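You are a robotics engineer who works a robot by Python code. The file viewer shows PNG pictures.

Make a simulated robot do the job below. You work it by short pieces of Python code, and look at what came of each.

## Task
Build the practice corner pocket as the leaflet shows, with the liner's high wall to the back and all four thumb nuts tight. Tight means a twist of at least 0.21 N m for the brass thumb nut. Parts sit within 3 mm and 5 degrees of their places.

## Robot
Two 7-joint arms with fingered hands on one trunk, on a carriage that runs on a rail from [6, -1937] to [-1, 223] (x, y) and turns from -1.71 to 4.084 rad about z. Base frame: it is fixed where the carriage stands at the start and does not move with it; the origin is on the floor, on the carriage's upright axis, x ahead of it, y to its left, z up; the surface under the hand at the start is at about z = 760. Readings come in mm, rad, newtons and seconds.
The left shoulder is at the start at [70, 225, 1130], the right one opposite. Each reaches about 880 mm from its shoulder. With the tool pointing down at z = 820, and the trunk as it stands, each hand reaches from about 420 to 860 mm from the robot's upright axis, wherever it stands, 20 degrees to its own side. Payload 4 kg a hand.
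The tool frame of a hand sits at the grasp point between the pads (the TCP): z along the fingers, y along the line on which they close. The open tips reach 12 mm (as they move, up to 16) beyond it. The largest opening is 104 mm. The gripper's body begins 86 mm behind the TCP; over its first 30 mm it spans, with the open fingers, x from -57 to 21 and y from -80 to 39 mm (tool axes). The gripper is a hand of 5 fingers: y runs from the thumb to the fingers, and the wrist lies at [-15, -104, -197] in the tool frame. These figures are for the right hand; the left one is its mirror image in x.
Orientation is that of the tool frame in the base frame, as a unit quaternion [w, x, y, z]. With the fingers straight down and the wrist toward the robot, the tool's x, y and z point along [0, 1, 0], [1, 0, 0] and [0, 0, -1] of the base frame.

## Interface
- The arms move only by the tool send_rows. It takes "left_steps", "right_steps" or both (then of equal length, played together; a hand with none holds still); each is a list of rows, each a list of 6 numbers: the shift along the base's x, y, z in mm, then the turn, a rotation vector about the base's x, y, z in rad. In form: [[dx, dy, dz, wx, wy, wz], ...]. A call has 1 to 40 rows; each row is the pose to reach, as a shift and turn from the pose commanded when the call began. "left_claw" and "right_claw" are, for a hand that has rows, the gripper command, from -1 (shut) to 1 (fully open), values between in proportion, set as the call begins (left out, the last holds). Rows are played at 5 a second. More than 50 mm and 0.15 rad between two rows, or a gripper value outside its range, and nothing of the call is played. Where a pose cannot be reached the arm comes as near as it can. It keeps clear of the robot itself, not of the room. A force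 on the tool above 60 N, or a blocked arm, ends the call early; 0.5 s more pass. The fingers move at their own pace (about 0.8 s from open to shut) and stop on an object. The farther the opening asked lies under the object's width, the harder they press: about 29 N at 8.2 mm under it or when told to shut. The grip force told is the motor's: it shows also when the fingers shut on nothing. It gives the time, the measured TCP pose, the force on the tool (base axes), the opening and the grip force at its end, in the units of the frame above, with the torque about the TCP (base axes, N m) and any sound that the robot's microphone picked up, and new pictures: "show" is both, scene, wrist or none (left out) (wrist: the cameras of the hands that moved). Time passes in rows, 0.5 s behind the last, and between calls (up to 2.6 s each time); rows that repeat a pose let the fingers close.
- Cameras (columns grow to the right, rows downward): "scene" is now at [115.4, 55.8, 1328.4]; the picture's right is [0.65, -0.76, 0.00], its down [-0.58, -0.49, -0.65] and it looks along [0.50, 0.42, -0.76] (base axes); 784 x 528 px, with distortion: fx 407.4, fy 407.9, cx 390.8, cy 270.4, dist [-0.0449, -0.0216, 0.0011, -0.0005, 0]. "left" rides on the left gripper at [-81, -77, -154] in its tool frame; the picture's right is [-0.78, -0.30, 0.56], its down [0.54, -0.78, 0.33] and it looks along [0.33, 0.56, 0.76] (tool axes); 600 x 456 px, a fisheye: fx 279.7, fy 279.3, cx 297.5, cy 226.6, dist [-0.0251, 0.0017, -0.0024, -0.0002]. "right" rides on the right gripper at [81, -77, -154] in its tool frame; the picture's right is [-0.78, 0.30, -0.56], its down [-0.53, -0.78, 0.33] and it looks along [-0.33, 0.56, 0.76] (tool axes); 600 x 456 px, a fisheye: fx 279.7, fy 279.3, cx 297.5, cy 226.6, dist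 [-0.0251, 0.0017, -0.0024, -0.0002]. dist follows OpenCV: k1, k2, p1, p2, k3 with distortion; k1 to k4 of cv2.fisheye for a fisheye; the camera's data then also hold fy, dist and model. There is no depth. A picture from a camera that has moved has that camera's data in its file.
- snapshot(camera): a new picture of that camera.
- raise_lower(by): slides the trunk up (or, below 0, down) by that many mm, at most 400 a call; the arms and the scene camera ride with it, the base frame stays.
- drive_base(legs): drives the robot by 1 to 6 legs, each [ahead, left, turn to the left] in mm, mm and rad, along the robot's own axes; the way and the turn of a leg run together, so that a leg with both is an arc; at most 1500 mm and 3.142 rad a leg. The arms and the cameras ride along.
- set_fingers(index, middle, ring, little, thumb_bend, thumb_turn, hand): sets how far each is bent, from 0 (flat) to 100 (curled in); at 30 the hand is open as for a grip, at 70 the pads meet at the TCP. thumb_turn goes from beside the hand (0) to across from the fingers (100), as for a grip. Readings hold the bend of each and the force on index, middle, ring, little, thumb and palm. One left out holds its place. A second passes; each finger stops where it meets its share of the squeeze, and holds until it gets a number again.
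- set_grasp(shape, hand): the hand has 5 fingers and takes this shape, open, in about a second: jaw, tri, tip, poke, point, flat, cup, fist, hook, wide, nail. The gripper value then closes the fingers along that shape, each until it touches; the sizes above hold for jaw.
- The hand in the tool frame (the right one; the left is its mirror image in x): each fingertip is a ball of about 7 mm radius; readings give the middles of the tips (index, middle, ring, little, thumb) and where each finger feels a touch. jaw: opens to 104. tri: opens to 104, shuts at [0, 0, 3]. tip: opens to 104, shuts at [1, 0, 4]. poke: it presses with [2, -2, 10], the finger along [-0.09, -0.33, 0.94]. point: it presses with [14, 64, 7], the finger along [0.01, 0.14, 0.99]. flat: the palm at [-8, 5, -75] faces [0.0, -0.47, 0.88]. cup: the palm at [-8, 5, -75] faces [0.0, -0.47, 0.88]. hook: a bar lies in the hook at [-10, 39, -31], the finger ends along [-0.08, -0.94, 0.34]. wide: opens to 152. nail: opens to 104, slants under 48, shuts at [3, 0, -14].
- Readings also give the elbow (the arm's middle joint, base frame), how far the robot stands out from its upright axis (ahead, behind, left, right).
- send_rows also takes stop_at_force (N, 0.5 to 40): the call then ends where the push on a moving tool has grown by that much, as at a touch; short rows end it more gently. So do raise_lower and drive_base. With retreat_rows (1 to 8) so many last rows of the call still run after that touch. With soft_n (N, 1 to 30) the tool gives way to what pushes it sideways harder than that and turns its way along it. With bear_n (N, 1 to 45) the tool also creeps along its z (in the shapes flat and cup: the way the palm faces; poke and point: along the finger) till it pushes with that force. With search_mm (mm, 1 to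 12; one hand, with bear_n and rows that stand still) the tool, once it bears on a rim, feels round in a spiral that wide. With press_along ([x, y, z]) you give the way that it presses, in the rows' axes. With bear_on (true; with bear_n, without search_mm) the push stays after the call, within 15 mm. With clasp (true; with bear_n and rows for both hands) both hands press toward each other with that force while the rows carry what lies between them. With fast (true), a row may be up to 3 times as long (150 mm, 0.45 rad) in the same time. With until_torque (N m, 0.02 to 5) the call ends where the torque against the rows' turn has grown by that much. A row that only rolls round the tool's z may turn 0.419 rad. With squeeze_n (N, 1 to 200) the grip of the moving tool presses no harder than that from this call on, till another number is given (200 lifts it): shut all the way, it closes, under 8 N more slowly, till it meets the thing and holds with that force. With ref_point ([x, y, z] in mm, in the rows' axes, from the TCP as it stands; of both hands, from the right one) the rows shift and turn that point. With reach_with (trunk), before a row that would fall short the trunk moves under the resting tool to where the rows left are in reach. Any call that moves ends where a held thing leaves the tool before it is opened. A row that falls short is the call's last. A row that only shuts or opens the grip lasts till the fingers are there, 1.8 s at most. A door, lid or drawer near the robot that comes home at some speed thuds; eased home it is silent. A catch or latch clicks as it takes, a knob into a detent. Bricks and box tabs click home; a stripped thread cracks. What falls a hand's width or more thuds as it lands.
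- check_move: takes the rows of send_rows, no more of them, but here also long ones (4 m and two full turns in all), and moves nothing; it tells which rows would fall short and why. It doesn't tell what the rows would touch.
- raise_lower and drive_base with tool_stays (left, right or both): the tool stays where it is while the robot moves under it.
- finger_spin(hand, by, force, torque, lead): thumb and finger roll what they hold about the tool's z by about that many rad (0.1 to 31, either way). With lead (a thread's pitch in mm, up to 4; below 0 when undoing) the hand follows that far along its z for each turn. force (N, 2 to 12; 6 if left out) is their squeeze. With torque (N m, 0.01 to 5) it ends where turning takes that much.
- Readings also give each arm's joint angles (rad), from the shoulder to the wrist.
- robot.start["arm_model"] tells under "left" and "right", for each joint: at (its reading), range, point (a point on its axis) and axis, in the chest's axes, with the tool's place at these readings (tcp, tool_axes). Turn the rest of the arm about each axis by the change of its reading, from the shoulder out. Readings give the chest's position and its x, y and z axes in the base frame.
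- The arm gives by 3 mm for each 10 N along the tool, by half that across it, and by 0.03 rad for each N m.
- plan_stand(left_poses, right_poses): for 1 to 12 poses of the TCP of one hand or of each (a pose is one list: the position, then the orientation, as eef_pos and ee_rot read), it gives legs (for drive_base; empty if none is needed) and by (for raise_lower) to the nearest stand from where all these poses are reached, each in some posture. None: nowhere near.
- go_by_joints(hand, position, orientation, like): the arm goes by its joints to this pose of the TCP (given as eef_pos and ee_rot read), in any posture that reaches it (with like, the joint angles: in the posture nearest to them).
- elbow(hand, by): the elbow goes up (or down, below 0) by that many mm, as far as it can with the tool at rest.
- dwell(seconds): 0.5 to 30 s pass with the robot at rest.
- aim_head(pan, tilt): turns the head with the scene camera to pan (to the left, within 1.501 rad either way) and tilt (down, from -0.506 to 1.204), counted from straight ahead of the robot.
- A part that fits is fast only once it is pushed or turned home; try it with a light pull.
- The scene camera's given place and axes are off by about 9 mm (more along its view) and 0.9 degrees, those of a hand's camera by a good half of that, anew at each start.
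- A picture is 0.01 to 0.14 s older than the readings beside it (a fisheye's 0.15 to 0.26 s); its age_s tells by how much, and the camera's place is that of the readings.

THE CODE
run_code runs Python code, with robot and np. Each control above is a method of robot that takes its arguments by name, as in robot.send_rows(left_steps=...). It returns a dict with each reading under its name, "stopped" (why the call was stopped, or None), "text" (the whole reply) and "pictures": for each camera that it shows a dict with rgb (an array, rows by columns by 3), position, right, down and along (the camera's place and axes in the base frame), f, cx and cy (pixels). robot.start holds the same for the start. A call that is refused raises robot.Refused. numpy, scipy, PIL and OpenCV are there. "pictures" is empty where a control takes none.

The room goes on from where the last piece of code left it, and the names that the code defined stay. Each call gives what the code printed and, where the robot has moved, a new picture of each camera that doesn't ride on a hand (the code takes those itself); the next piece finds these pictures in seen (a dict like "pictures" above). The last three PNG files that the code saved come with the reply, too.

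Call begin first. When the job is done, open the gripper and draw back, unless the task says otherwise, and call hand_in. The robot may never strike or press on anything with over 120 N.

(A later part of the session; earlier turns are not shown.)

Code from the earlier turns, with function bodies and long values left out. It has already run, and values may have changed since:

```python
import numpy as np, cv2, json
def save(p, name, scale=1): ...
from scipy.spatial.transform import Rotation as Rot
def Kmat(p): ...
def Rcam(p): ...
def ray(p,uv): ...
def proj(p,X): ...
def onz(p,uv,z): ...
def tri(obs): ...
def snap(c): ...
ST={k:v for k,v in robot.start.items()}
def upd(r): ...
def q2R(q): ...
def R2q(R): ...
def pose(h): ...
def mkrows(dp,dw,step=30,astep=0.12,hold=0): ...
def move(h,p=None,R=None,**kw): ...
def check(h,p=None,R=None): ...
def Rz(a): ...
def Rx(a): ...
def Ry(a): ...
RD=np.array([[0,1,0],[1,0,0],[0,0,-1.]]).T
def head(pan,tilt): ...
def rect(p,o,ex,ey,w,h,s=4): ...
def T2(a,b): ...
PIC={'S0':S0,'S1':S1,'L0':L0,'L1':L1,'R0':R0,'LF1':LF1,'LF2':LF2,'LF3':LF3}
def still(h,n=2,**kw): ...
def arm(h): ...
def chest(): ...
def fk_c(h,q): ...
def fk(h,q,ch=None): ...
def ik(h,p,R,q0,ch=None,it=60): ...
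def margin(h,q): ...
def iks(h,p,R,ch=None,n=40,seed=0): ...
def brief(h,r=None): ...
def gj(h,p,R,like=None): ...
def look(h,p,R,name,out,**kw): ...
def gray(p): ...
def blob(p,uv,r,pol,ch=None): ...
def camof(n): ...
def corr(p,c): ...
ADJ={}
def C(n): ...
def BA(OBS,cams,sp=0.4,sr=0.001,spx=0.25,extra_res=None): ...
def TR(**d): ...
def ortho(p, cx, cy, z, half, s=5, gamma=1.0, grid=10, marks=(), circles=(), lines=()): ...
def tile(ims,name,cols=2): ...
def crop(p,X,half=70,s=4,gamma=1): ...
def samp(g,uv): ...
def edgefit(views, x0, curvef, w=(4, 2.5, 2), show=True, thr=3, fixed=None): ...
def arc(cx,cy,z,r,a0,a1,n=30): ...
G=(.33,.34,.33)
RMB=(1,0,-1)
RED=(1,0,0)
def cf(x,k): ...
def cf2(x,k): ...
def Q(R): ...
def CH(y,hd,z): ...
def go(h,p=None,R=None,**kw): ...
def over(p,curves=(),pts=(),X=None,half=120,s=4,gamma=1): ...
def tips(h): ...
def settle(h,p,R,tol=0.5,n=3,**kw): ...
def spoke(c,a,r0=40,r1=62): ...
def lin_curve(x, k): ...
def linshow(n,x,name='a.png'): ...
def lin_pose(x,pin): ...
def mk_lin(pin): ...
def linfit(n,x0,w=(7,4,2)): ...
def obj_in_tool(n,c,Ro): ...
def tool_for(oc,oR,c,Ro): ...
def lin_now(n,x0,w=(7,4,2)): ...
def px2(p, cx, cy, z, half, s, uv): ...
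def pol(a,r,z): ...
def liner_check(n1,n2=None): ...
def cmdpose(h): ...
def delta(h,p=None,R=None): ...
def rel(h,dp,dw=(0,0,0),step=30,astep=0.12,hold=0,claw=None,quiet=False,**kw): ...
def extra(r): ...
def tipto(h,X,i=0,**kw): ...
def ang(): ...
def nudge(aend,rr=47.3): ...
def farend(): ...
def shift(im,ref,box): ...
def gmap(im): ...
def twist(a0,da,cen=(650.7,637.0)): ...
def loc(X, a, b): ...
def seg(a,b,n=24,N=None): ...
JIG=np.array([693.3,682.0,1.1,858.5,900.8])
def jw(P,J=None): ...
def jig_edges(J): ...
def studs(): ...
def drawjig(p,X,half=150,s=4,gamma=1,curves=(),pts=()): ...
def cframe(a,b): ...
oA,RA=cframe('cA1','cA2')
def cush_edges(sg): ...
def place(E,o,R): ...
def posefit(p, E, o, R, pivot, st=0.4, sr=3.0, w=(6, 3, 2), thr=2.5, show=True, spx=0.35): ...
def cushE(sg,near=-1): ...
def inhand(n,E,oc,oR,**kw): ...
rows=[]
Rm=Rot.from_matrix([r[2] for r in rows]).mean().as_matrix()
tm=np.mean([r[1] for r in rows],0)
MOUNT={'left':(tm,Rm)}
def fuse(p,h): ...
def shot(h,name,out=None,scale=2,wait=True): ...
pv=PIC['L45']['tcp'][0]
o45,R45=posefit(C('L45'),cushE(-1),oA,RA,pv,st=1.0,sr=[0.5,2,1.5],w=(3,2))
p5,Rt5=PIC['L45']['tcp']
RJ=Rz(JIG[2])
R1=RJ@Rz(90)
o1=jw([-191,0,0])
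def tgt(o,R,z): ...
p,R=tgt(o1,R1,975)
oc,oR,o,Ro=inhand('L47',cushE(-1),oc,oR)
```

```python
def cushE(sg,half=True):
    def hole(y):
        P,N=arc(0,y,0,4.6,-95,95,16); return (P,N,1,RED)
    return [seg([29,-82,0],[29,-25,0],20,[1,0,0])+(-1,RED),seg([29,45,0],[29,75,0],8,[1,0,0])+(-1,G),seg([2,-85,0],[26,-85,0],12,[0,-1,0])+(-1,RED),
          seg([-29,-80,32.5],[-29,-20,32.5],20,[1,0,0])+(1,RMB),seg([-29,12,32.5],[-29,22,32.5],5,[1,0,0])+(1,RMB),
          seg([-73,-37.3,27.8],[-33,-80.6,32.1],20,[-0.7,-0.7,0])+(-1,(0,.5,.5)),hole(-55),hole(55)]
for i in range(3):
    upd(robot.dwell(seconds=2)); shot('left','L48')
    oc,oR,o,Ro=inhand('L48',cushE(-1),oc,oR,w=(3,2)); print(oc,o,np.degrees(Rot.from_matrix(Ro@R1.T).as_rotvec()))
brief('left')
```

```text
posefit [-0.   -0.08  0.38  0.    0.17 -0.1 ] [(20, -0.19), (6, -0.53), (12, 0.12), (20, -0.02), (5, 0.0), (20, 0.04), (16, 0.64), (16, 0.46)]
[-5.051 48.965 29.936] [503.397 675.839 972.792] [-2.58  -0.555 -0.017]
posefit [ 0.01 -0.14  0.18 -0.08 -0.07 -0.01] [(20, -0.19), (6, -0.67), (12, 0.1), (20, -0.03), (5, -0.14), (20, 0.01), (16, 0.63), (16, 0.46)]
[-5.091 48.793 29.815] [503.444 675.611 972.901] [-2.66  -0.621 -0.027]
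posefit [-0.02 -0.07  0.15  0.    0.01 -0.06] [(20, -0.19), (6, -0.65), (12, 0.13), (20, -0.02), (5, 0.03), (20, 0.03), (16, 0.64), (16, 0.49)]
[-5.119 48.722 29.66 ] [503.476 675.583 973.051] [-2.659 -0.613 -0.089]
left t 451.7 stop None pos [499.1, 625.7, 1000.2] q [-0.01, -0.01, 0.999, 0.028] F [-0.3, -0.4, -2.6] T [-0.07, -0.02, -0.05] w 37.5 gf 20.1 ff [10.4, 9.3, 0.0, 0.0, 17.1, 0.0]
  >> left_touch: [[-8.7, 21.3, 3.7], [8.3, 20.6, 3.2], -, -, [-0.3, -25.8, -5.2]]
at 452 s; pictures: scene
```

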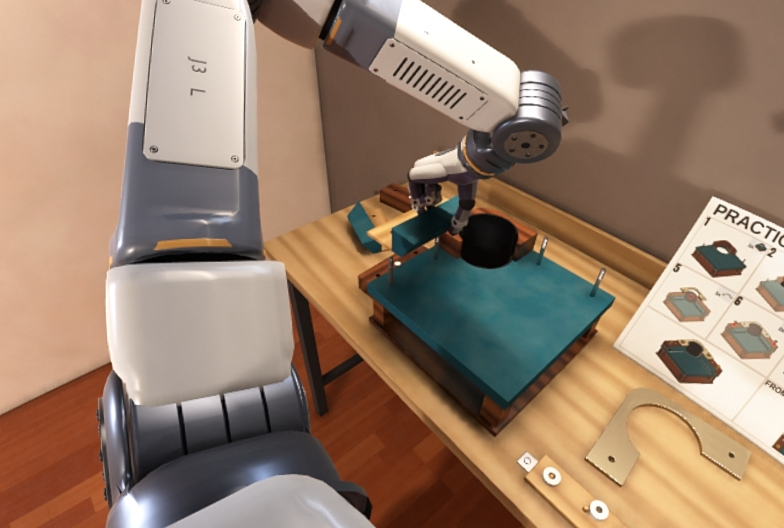

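```python
def jigE(keys):
    zs,zb=JIG[3],JIG[4]; TE=(-1,.5,.5)
    D=dict(front=seg([-276,-200,zs],[-276,-30,zs],30,[-1,0,0])+(-1,TE),right=seg([-250,-276,zs],[-60,-276,zs],30,[0,-1,0])+(-1,TE),
      left=seg([-270,29,zs],[-120,29,zs],24,[0,1,0])+(-1,TE),back=seg([29,-270,zs],[29,-120,zs],24,[1,0,0])+(-1,TE),
      bl=seg([-85,29,zb],[-15,29,zb],20,[0,1,0])+(1,(0,1,0)),bb=seg([29,-100,zb],[29,-15,zb],20,[1,0,0])+(1,(0,1,0)),
      be1=seg([-105,-25,zb],[-105,20,zb],14,[-1,0,0])+(-1,RED),be2=seg([-25,-105,zb],[20,-105,zb],14,[0,-1,0])+(-1,RED),
      bi1=seg([-104,-29,zb],[-99,-29,zb],4,[0,-1,0])+(-1,RED),bi2=seg([-29,-104,zb],[-29,-99,zb],4,[-1,0,0])+(-1,RED),
      mouth=arc(-43.5,-43.5,zs,56,175,275,24)+(1,(0,.5,.5)))
    return [D[k] for k in keys]
def regjig(n,keys,**kw):
    o0=np.array([JIG[0],JIG[1],0]); cam=C(n)
    o,R=posefit(cam,jigE(keys),o0,Rz(JIG[2]),cam['position'],st=kw.pop('st',0.8),sr=kw.pop('sr',0.12),w=(3,2),**kw); return o,R
def tojig(reg,o,R):   # pose as seen in that picture -> jig coordinates
    return reg[1].T@(o-reg[0]),reg[1].T@R
p,R=tgt(o1,R1,929); move('left',p,R,step=8,astep=0.02,hold=3,stop_at_force=3)
shot('left','L49')
oc0,oR0=oc.copy(),oR.copy()
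oc,oR,o,Ro=inhand('L49',cushE(-1),oc,oR,w=(3,2)); print(oc,o,np.degrees(Rot.from_matrix(Ro@R1.T).as_rotvec()))
reg=regjig('L49',['front','bl','be1','mouth','bi1'])
oj,Rj=tojig(reg,o,Ro); print('holes in jig',oj+Rj@[0,-55,0],oj+Rj@[0,55,0]); print('unregistered',*[RJ.T@(o+Ro@[0,s,0]-[JIG[0],JIG[1],0]) for s in (-55,55)])
sc=shot('scene','S7')
tile([over(C('L49'),place(cush_edges(-1),o,Ro)+[P@reg[1].T+reg[0] for P,*_ in jigE(['front','bl','be1','mouth','bi1','bb'])],X=o+[40,-40,0],half=170,s=2.4),crop(sc,o,55,7.4)],'a.png')
```

```text
left t 454.3 stop None pos [500.9, 626.1, 952.8] q [-0.015, -0.011, 0.998, 0.052] F [1.1, 0.2, -2.7] T [-0.03, 0.01, -0.01] w 37.5 gf 19.5 ff [10.5, 9.3, 0.0, 0.0, 17.1, 0.1]
  >> left_touch: [[-8.5, 21.0, 4.2], [8.0, 20.9, 3.0], -, -, [-0.1, -25.9, -4.3]]
posefit [-0.03 -0.28  0.11 -0.07 -0.22  0.01] [(20, -0.21), (5, -0.54), (12, 0.04), (20, -0.04), (5, 0.17), (20, 0.03), (16, 0.75), (16, 0.43)]
[-5.164 48.424 29.561] [504.771 677.572 928.714] [-0.027 -0.209 -0.005]
posefit [-0.59 -0.67  0.55  0.03 -0.01 -0.23] [(20, 0.13), (20, -0.13), (13, 0.2), (24, -0.26), (4, 0.59)]
holes in jig [-133.562   -0.378  928.286] [-243.56    -0.805  927.899]
unregistered [-133.58    -0.813  928.914] [-243.579   -0.803  928.514]
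at 455 s; pictures: scene, a.png
```

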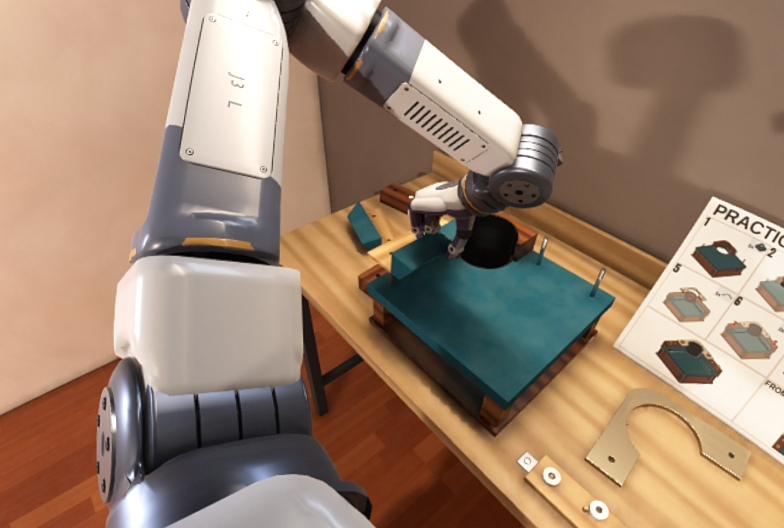

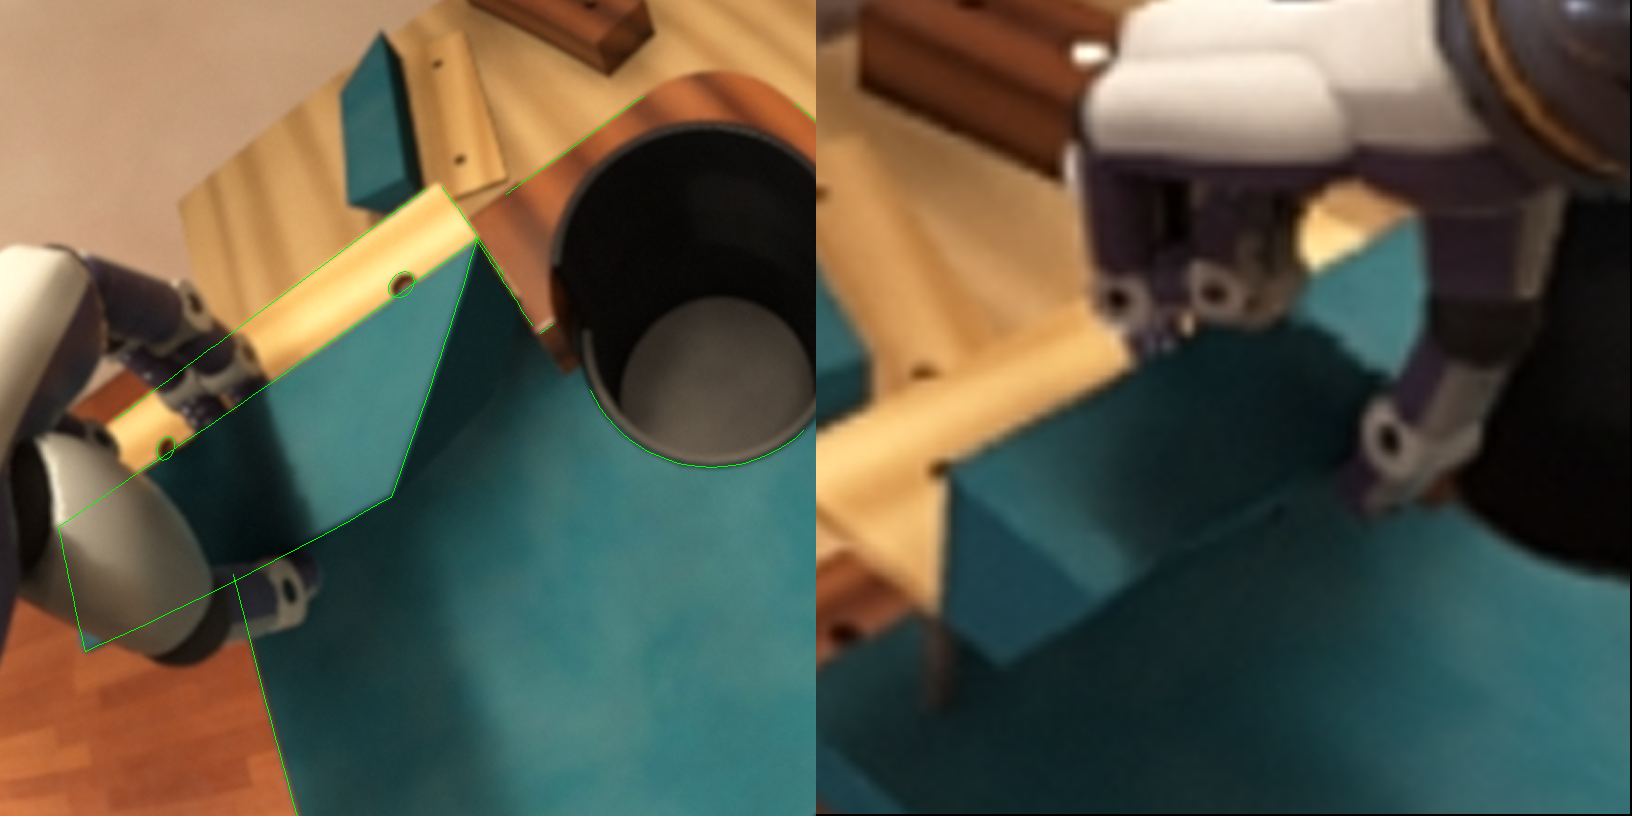

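```python
rel('left',[-2.3,0.3,0],hold=3)
r=rel('left',[0,0,-14],step=1.5,hold=2,stop_at_force=3); print(ST.get('left_mean force'))
def status(n,E,keys):
    global oc1,oR1
    shot('left',n); brief('left'); print('mean F',ST['left_mean force'])
    oc1,oR1,o,Ro=inhand(n,E,oc,oR,w=(3,2))
    reg=regjig(n,keys); oj,Rj=tojig(reg,o,Ro); print('holes in jig',oj+Rj@[0,-55,0],oj+Rj@[0,55,0],'tilt',Rj[:2,2]*57.3)
    return o,Ro,reg
o,Ro,reg=status('L50',cushE(-1),['front','bl','be1','mouth','bi1'])
sc=shot('scene','S7')
tile([crop(C('L50'),o,80,5),crop(sc,o,55,7.4)],'a.png')
```

```text
left t 455.8 stop None pos [496.9, 627.2, 953.4] q [-0.015, -0.011, 0.998, 0.053] F [0.0, 0.3, -2.4] T [-0.01, 0.0, -0.02] w 37.5 gf 20.1 ff [10.4, 9.3, 0.0, 0.0, 17.1, 0.0]
  >> left_touch: [[-9.1, 21.3, 3.8], [8.3, 21.1, 3.2], -, -, [-0.2, -25.8, -4.2]]
left t 458.4 stop None pos [497.0, 627.7, 939.6] q [-0.016, -0.011, 0.998, 0.052] F [0.5, 0.2, -2.2] T [-0.03, -0.01, -0.03] w 37.2 gf 20.6 ff [10.3, 9.1, 0.0, 0.1, 16.8, 0.0]
  >> left_touch: [[-8.9, 21.5, 4.2], [8.3, 20.7, 2.9], -, -, [-0.1, -25.9, -5.6]]
[0.08, -0.24, -2.23]
left t 459.0 stop None pos [496.9, 627.7, 939.6] q [-0.016, -0.011, 0.998, 0.052] F [0.5, -0.4, -2.0] T [-0.02, -0.01, 0.02] w 37.2 gf 19.9 ff [10.1, 9.2, 0.0, 0.1, 16.9, 0.1]
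  >> left_touch: [[-9.4, 21.3, 3.9], [7.8, 20.7, 3.1], -, -, [0.2, -26.1, -4.5]]
mean F [0.17, -0.24, -2.51]
posefit [ 0.06  0.06  0.05 -0.52 -0.15 -0.28] [(20, 0.21), (5, -0.07), (12, -0.07), (20, -0.07), (5, 0.11), (20, -0.04), (12, -0.39), (12, -0.2)]
posefit [-1.25 -0.24  0.39  0.04 -0.02 -0.02] [(19, 0.07), (19, -0.07), (4, 0.52), (24, -0.15), (4, 0.75)]
holes in jig [-135.667    0.255  914.525] [-245.664    0.824  913.889] tilt [-0.329  0.518]
at 459 s; pictures: scene, a.png
```

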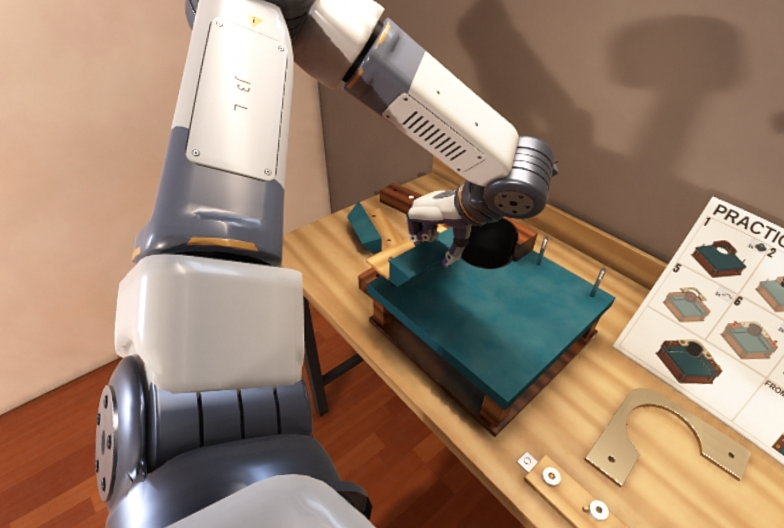

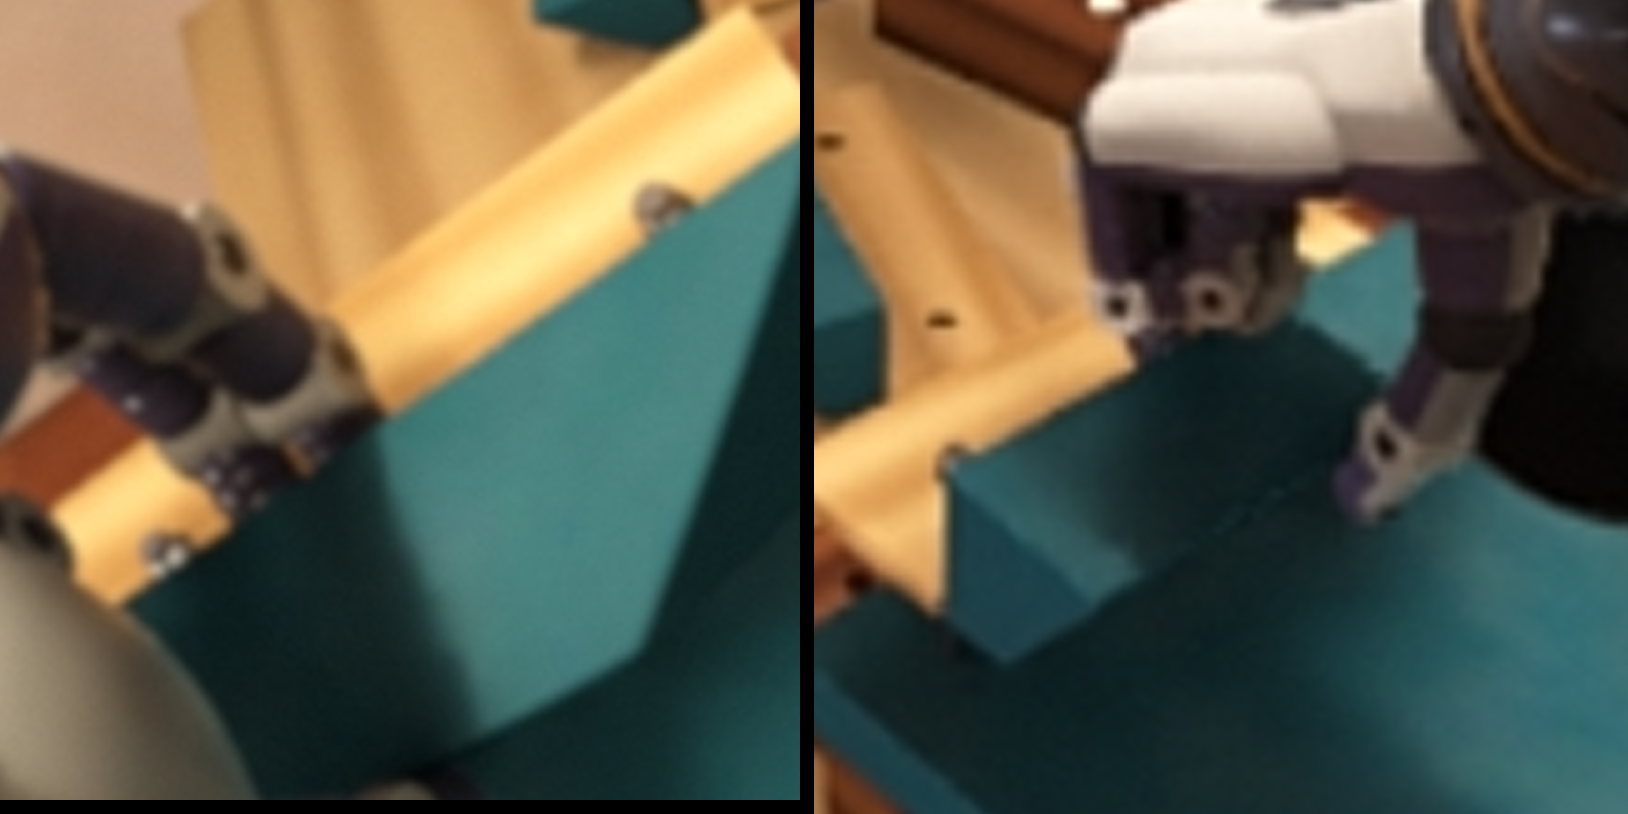

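```python
r=rel('left',[0,0,-54],step=3,hold=2,stop_at_force=5,soft_n=2.5); print(ST.get('left_mean force'))
o,Ro,reg=status('L51',cushE(-1),['front','bl','mouth','bi1'])
sc=shot('scene','S7')
tile([crop(C('L51'),o,110,3.7),crop(sc,o,55,7.4)],'a.png')
```

```text
left t 460.7 stop stopped in row 6 (left hand): the force on the tool changed by as much as was asked; the commanded pose now lies on the row's line, as far along as the tool got pos [495.9, 627.2, 928.4] q [-0.014, -0.011, 0.998, 0.055] F [-1.9, -1.1, -0.6] T [0.06, -0.06, -0.02] w 37.0 gf 20.3 ff [10.0, 9.6, 0.1, 0.0, 17.4, 0.0]
  >> left_touch: [[-7.6, 20.8, 4.4], [10.0, 20.6, 4.9], -, -, [-0.4, -25.2, -5.5]] | stopped in row 6 (left hand): the force on the tool changed by as much as was asked; the commanded pose now lies on the row's line, as far along as the tool got
[0.17, -0.24, -2.51]
left t 461.3 stop None pos [495.9, 627.3, 928.4] q [-0.014, -0.011, 0.998, 0.054] F [-2.6, -0.8, 0.5] T [0.04, -0.08, 0.0] w 37.0 gf 19.7 ff [9.7, 9.5, 0.1, 0.0, 17.5, 0.0]
  >> left_touch: [[-7.6, 20.9, 4.5], [9.1, 21.0, 3.6], -, -, [0.2, -25.1, -4.7]]
mean F [-1.94, -0.9, -0.23]
posefit [ 1.84 -0.22  0.13  1.55 -1.27  0.78] [(13, 0.18), (1, 1.23), (12, -0.08), (0, None), (5, 0.09), (5, -0.15), (11, -0.65), (14, 0.02)]
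posefit [-1.84 -0.32  0.17  0.02 -0.07 -0.  ] [(19, 0.08), (20, -0.08), (24, -0.13), (4, 0.75)]
holes in jig [-135.504    1.25   906.736] [-245.452   -0.175  903.657] tilt [-1.581 -1.721]
at 461 s; pictures: scene, a.png
```

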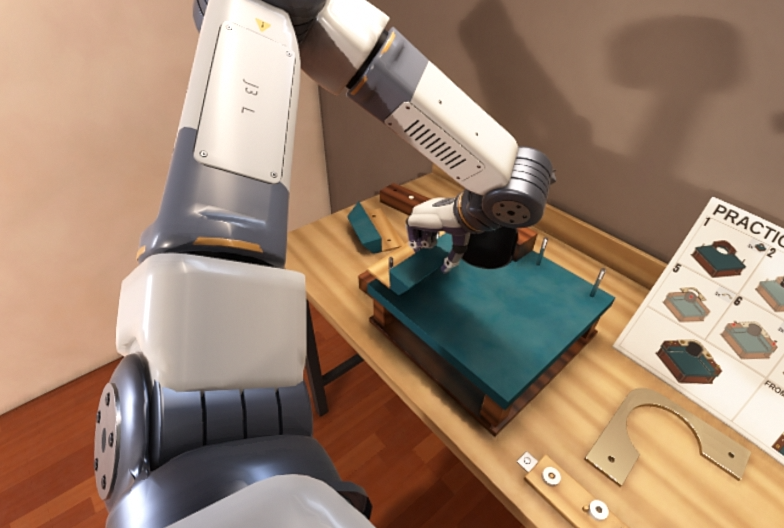

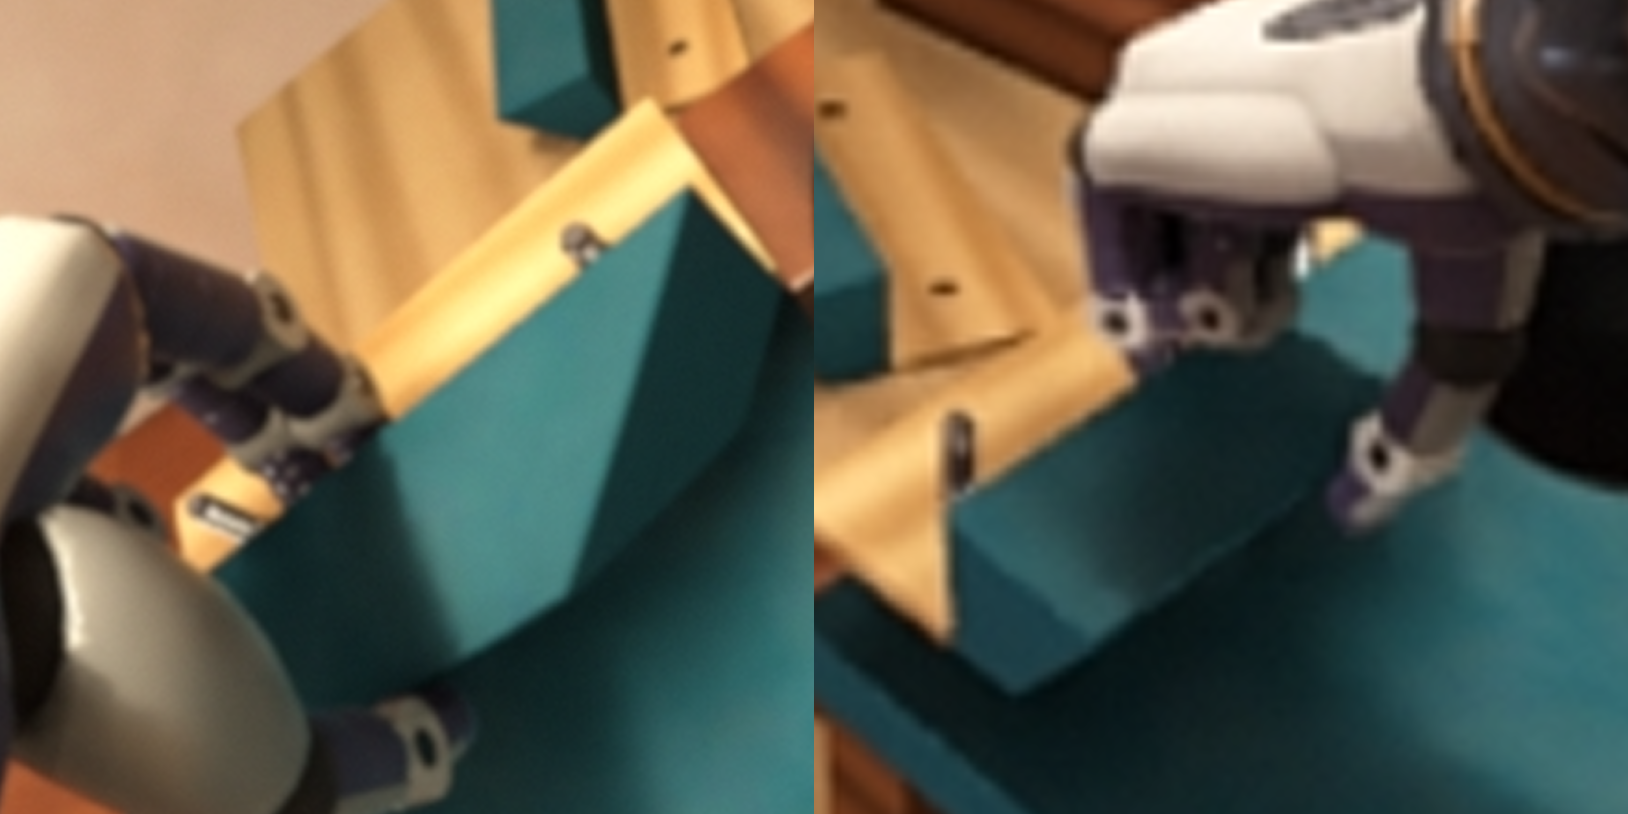

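```python
rel('left',[0,0,5],step=2,hold=3); print(ST.get('left_mean force'))
shot('left','L52')
def cushE2(sg=-1):
    return [seg([29,-82,0],[29,-25,0],20,[1,0,0])+(-1,RED),seg([2,-85,0],[26,-85,0],12,[0,-1,0])+(-1,RED),
          seg([-29,-80,32.5],[-29,-20,32.5],20,[1,0,0])+(1,RMB),seg([-29,12,32.5],[-29,22,32.5],5,[1,0,0])+(1,RMB),
          seg([-73,-37.3,27.8],[-33,-80.6,32.1],20,[-0.7,-0.7,0])+(-1,(0,.5,.5)),seg([-76,-32,27.5],[-76,-15,27.5],8,[-1,0,0])+(-1,(0,.5,.5)),seg([-29,-85,30],[-29,-85,5],10,[0.7,-0.7,0])+(1,RMB)]
ims=[]
for a in [-5]:
    Q=Ry(a); piv=np.array([0,0,2.]); 
for a in [5,-5]:
    Q=Ry(a); oc1,oR1,o,Ro=inhand('L52',cushE2(),piv+Q@(oc-piv),Q@oR,w=(8,4,2),sr=5)
    print(a,oc1,np.degrees(Rot.from_matrix(Ro@R1.T).as_rotvec()),*[RJ.T@(o+Ro@[0,s,0]-[JIG[0],JIG[1],0]) for s in (-55,55)])
    ims.append(drawjig(C('L52'),o,110,3.6,curves=place(cush_edges(-1),o,Ro)))
tile(ims,'a.png')
```

```text
left t 462.5 stop None pos [496.2, 626.5, 932.2] q [-0.014, -0.011, 0.998, 0.053] F [0.0, -0.4, -2.5] T [-0.01, -0.03, -0.04] w 36.9 gf 19.8 ff [9.7, 10.0, 0.1, 0.0, 16.9, 0.0]
  >> left_touch: [[-7.7, 20.7, 3.9], [8.2, 21.1, 3.8], -, -, [0.4, -24.6, -5.1]]
[0.12, -0.18, -1.96]
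posefit [-0.61  1.25 -0.11 -1.55 -7.6  -0.76] [(20, -0.02), (12, -0.16), (20, -0.04), (5, 0.45), (20, -0.2), (8, 0.45), (10, 0.68)]
5 [-5.933 48.822 30.979] [-1.566 -2.853 -0.31 ] [-137.118    0.494  909.019] [-246.983    1.013  903.594]
posefit [-0.55  1.22 -0.1  -1.72  2.37  0.19] [(20, 0.0), (12, -0.23), (20, -0.0), (5, 0.38), (20, -0.16), (8, 0.38), (10, 0.7)]
-5 [-5.95  48.813 30.943] [-1.536 -2.839 -0.274] [-137.099    0.515  909.04 ] [-246.966    0.966  903.642]
at 463 s; pictures: scene, a.png
```

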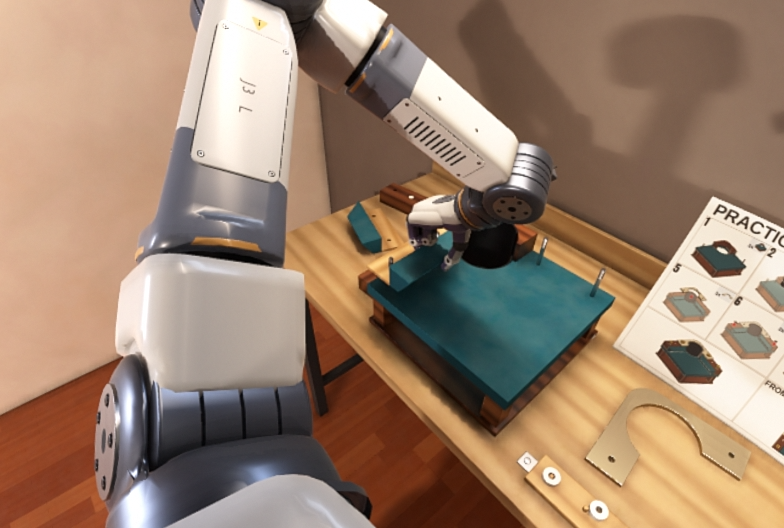

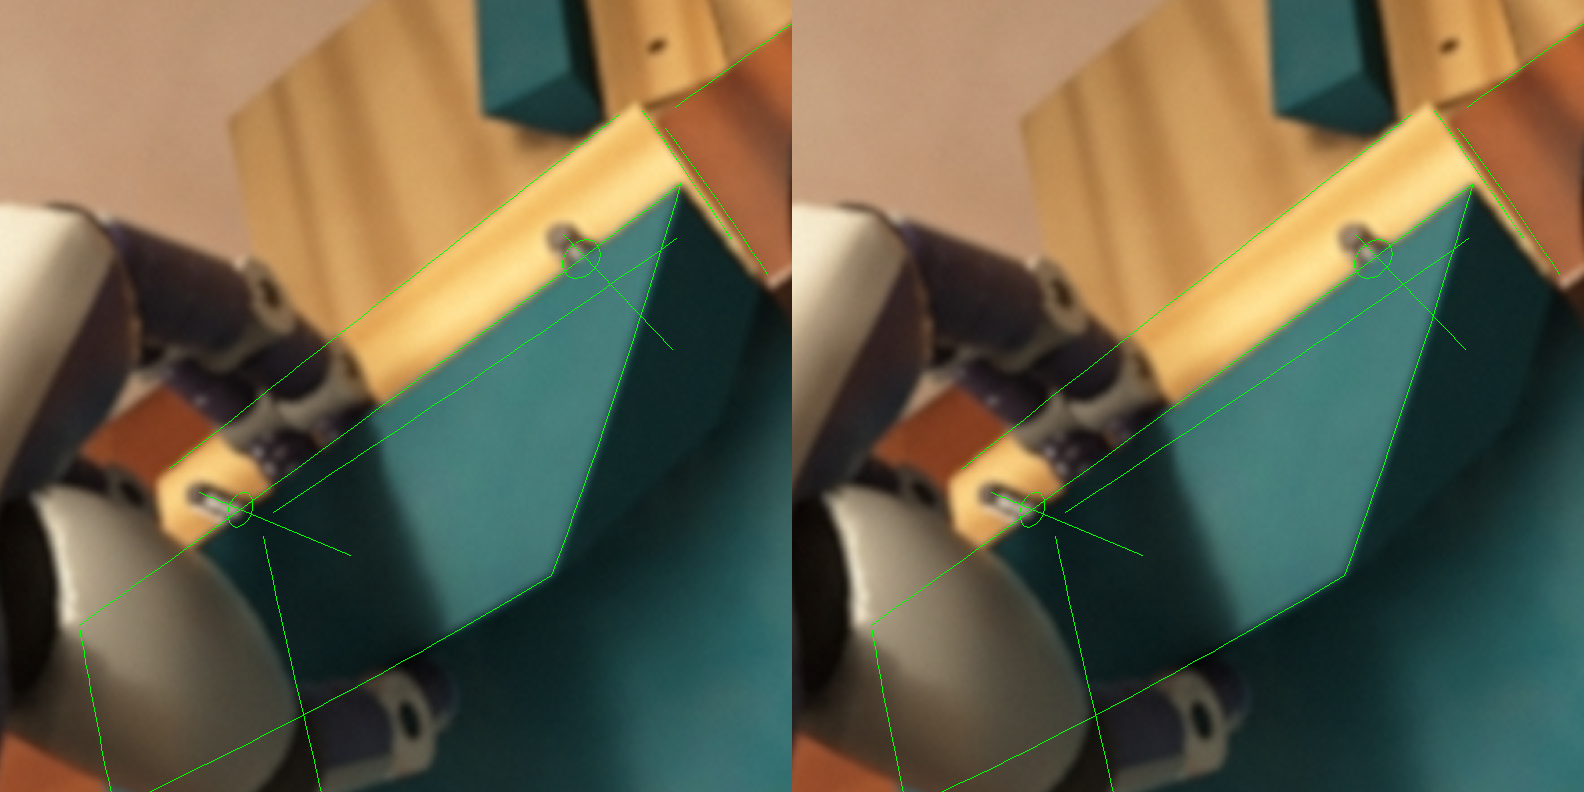

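```python
oc,oR=oc1,oR1
p0,R0=cmdpose('left'); o=p0+R0@oc
p,R=tool_for(oc,oR,o+[0,0,3],R1); move('left',p,R,astep=0.015,hold=3); print(ST['left_mean force'])
for i in range(4):
    rel('left',[-0.7,0,0],hold=3,quiet=True); print(ST['left_eef_pos'],ST['left_mean force'])
    if ST['left_mean force'][0]>0.9: break
r=rel('left',[0,0,-12],step=1.5,hold=3,stop_at_force=3.5); print(ST.get('left_mean force'))
shot('left','L53'); oc1,oR1,o,Ro=inhand('L53',cushE2(),oc,oR,w=(8,4,2),sr=5)
print(oc1,np.degrees(Rot.from_matrix(Ro@R1.T).as_rotvec()),*[RJ.T@(o+Ro@[0,s,0]-[JIG[0],JIG[1],0]) for s in (-55,55)])
drawjig(C('L53'),o,110,4.5,curves=place(cush_edges(-1),o,Ro)).save('a.png')
```

```text
left t 464.6 stop None pos [499.2, 625.8, 933.2] q [-0.037, -0.011, 0.997, 0.067] F [-0.6, 1.5, -2.9] T [0.02, -0.02, -0.05] w 36.7 gf 20.2 ff [9.8, 10.6, 0.0, 0.0, 16.6, 0.0]
  >> left_touch: [[-8.6, 21.1, 3.9], [7.7, 21.2, 3.6], -, -, [0.6, -25.1, -5.8]]
[-0.32, 0.82, -2.11]
[499.2, 625.8, 933.3] [-0.18, 0.56, -2.51]
[498.3, 625.1, 932.9] [0.67, 0.35, -2.69]
[496.3, 626.1, 933.9] [0.9, 0.02, -2.65]
[496.3, 626.2, 933.9] [0.5, 0.43, -2.38]
left t 470.8 stop None pos [495.2, 626.6, 921.4] q [-0.038, -0.01, 0.997, 0.067] F [1.1, 1.9, -2.5] T [0.03, 0.02, -0.09] w 36.6 gf 19.9 ff [10.3, 9.9, 0.0, 0.0, 15.6, 0.0]
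  >> left_touch: [[-8.3, 20.5, 2.8], [7.7, 20.7, 4.3], -, -, [-1.3, -23.6, -6.4]]
[0.71, 0.66, -1.95]
posefit [ 0.57  0.47 -0.06 -1.25 -1.41 -0.53] [(18, -0.04), (12, -0.18), (20, -0.2), (5, 0.38), (20, -0.2), (8, 0.29), (10, 0.41)]
[-7.636 48.573 31.911] [-1.167 -1.627 -0.76 ] [-138.042    0.458  897.366] [-247.989    1.885  894.272]
at 471 s; pictures: scene, a.png
```

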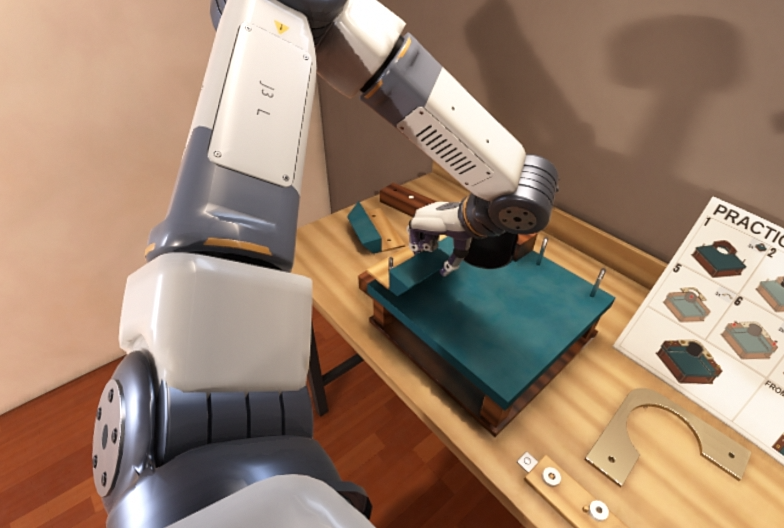

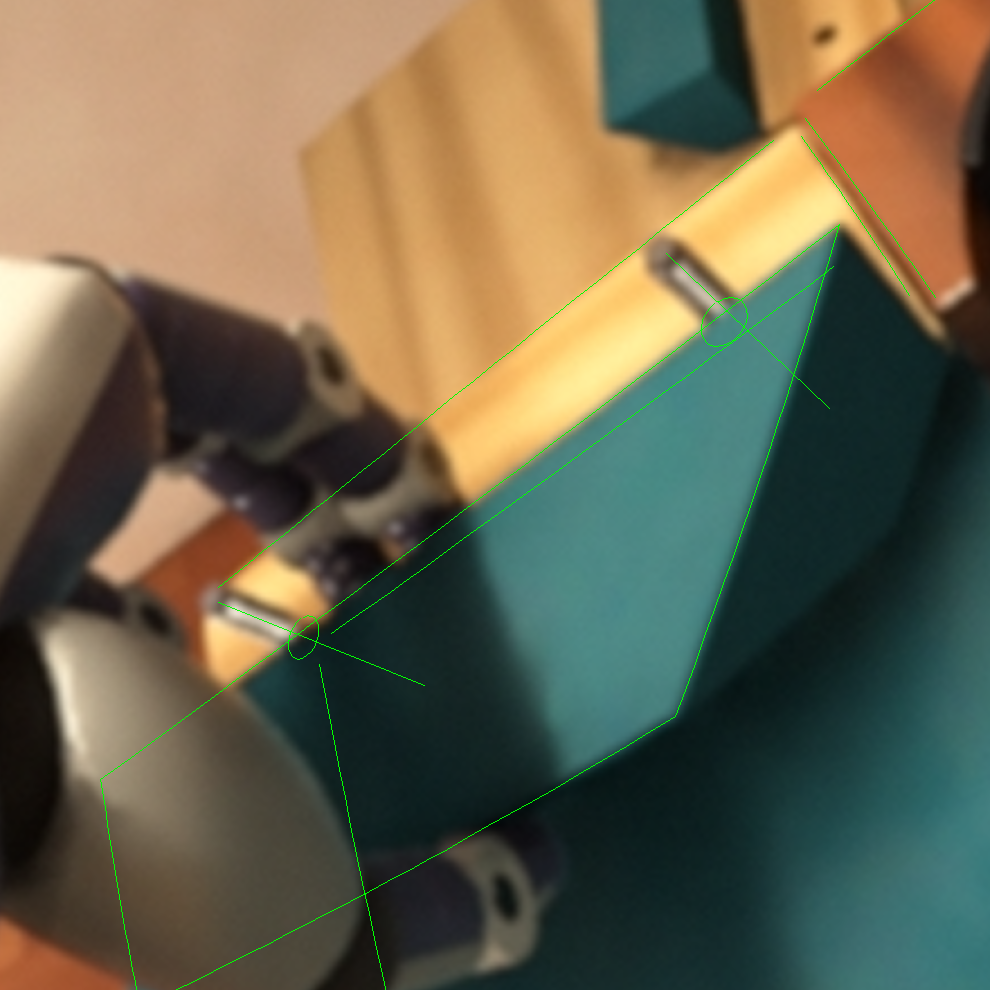

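```python
r=rel('left',[0.6,0.4,-38],step=2.5,hold=3,stop_at_force=6); print(ST.get('left_mean force'))
shot('left','L54'); brief('left'); oc1,oR1,o,Ro=inhand('L54',cushE2(),oc1,oR1,w=(8,4,2),sr=5)
print(oc1,np.degrees(Rot.from_matrix(Ro@R1.T).as_rotvec()),*[RJ.T@(o+Ro@[0,s,0]-[JIG[0],JIG[1],0]) for s in (-55,55)])
sc=shot('scene','S7')
tile([drawjig(C('L54'),o,110,3.7,curves=place(cush_edges(-1),o,Ro)),crop(sc,o,55,7.4)],'a.png')
```

```text
left t 475.2 stop stopped in row 16 (left hand): the force on the tool changed by as much as was asked; the commanded pose now lies on the row's line, as far along as the tool got pos [496.1, 626.9, 890.7] q [-0.037, -0.011, 0.996, 0.074] F [0.0, 0.7, -0.2] T [0.15, -0.01, -0.09] w 37.1 gf 20.4 ff [10.3, 10.6, 0.0, 0.1, 17.4, 0.1]
  >> left_touch: [[-8.5, 20.7, 3.3], [7.6, 21.4, 3.3], -, -, [0.1, -24.1, -7.3]] | stopped in row 16 (left hand): the force on the tool changed by as much as was asked; the commanded pose now lies on the row's line, as far along as the tool got
[1.19, 1.08, -1.87]
left t 475.8 stop None pos [496.0, 626.6, 890.6] q [-0.04, -0.013, 0.997, 0.07] F [1.8, 3.0, -0.6] T [0.27, -0.04, -0.13] w 37.1 gf 19.9 ff [10.6, 11.2, 0.0, 0.1, 17.7, 0.1]
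  >> left_touch: [[-7.1, 21.7, 3.2], [8.1, 21.0, 2.8], -, -, [-0.5, -24.0, -6.7]]
posefit [-0.65  0.28  0.24 -0.45  1.04 -0.04] [(19, 0.04), (12, -0.11), (20, -0.27), (5, 0.19), (20, -0.16), (8, -0.01), (10, 0.48)]
[-6.615 48.646 32.252] [-1.224 -0.4   -0.517] [-138.046    0.676  865.146] [-248.039    1.662  864.412]
at 476 s; pictures: scene, a.png
```

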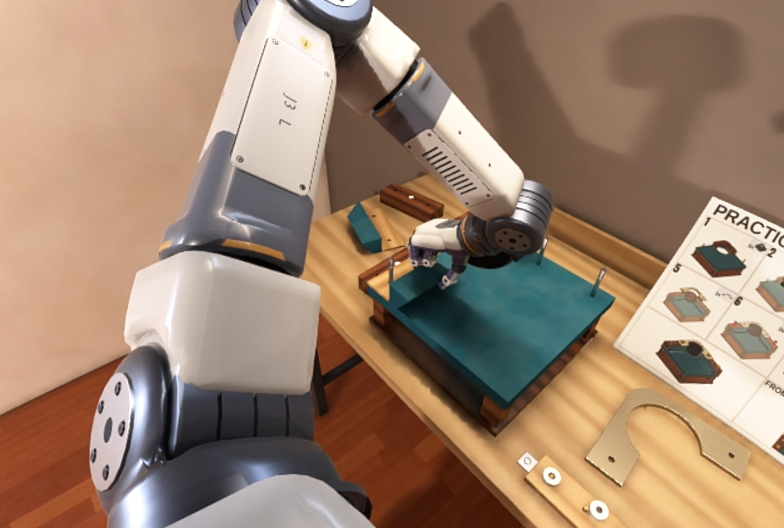

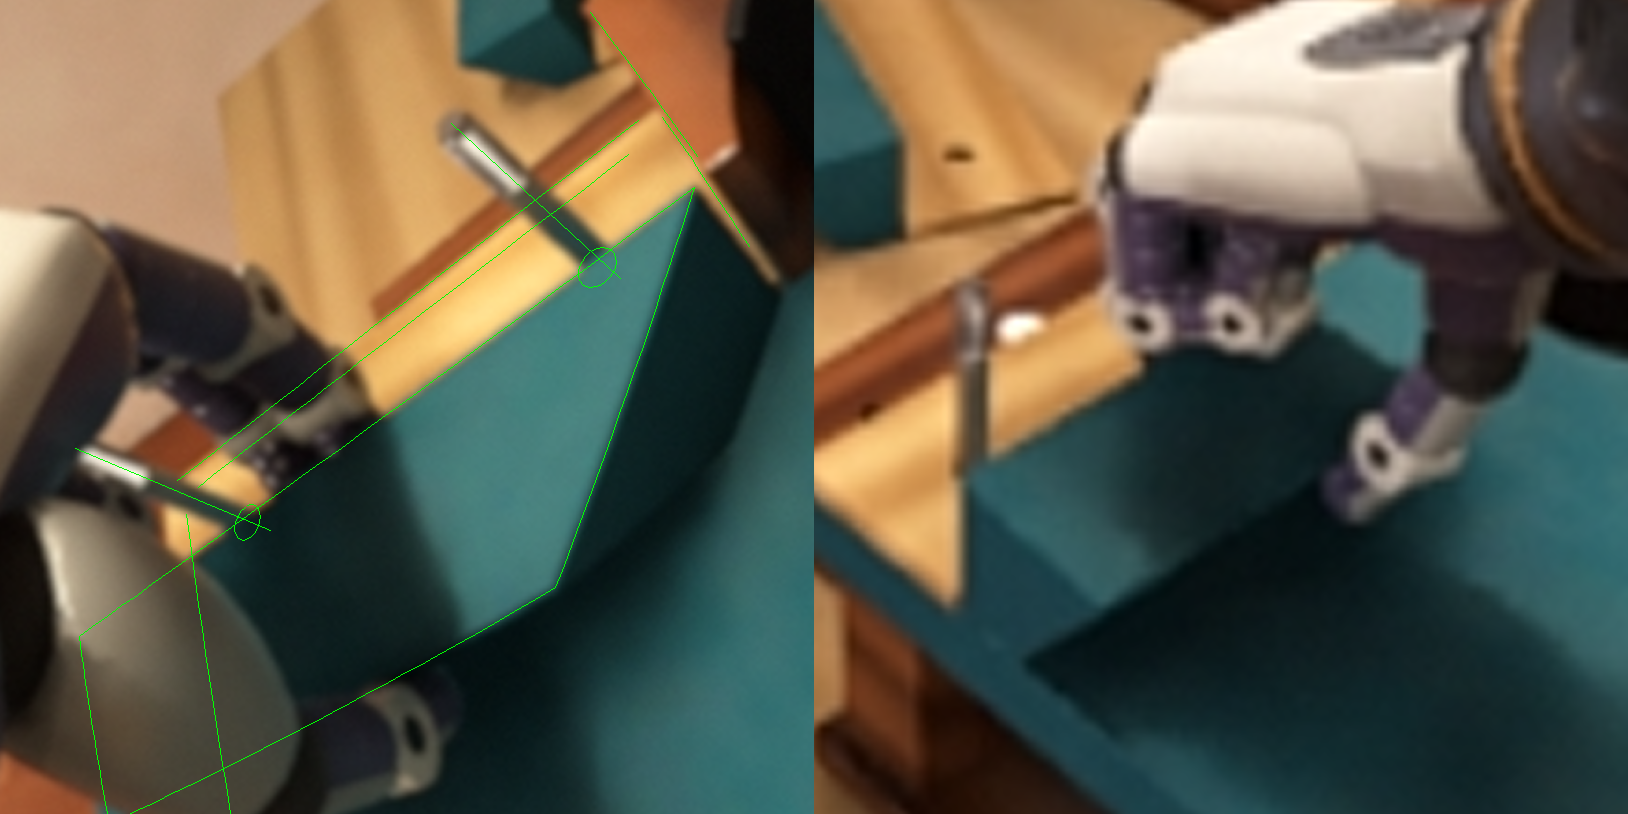

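```python
still('left',4,left_claw=0.2); brief('left')
rel('left',[0,0,90],step=10,stop_at_force=4)
go('left',[520,720,1010],Rz(20)@RD,astep=0.1,hold=2)
shot('left','L55')
drawjig(C('L55'),[520,640,880],160,4,curves=place(cush_edges(-1),jw([-191,0,864.3]),R1)).save('a.png')
```

```text
left t 477.6 stop None pos [495.0, 627.0, 890.0] q [-0.04, -0.014, 0.997, 0.067] F [0.5, 0.5, 0.0] T [0.02, 0.01, -0.02] w 62.4 gf 0.0 ff [0.0, 0.0, 0.0, 0.1, 0.1, 0.0]
left t 481.6 stop None pos [495.5, 627.2, 981.9] q [-0.04, -0.014, 0.997, 0.067] F [0.1, 0.2, -0.4] T [-0.02, 0.0, 0.0] w 62.4 gf 0.1 ff [0.0, 0.0, 0.0, 0.1, 0.0, 0.0]
left t 484.7 stop None pos [520.0, 719.9, 1008.9] q [-0.008, 0.572, 0.82, -0.005] F [0.5, 0.2, -0.5] T [0.02, 0.0, -0.05] w 62.4 gf 0.2 ff [0.0, 0.0, 0.0, 0.1, 0.0, 0.0]
  elbow [106.1, 747.3, 1256.7] q [0.456, 2.03, -0.562, 1.885, 1.522, -0.888, 0.745] chest [-1.5, 220.7, 1123.0]
at 485 s; pictures: scene, a.png
```

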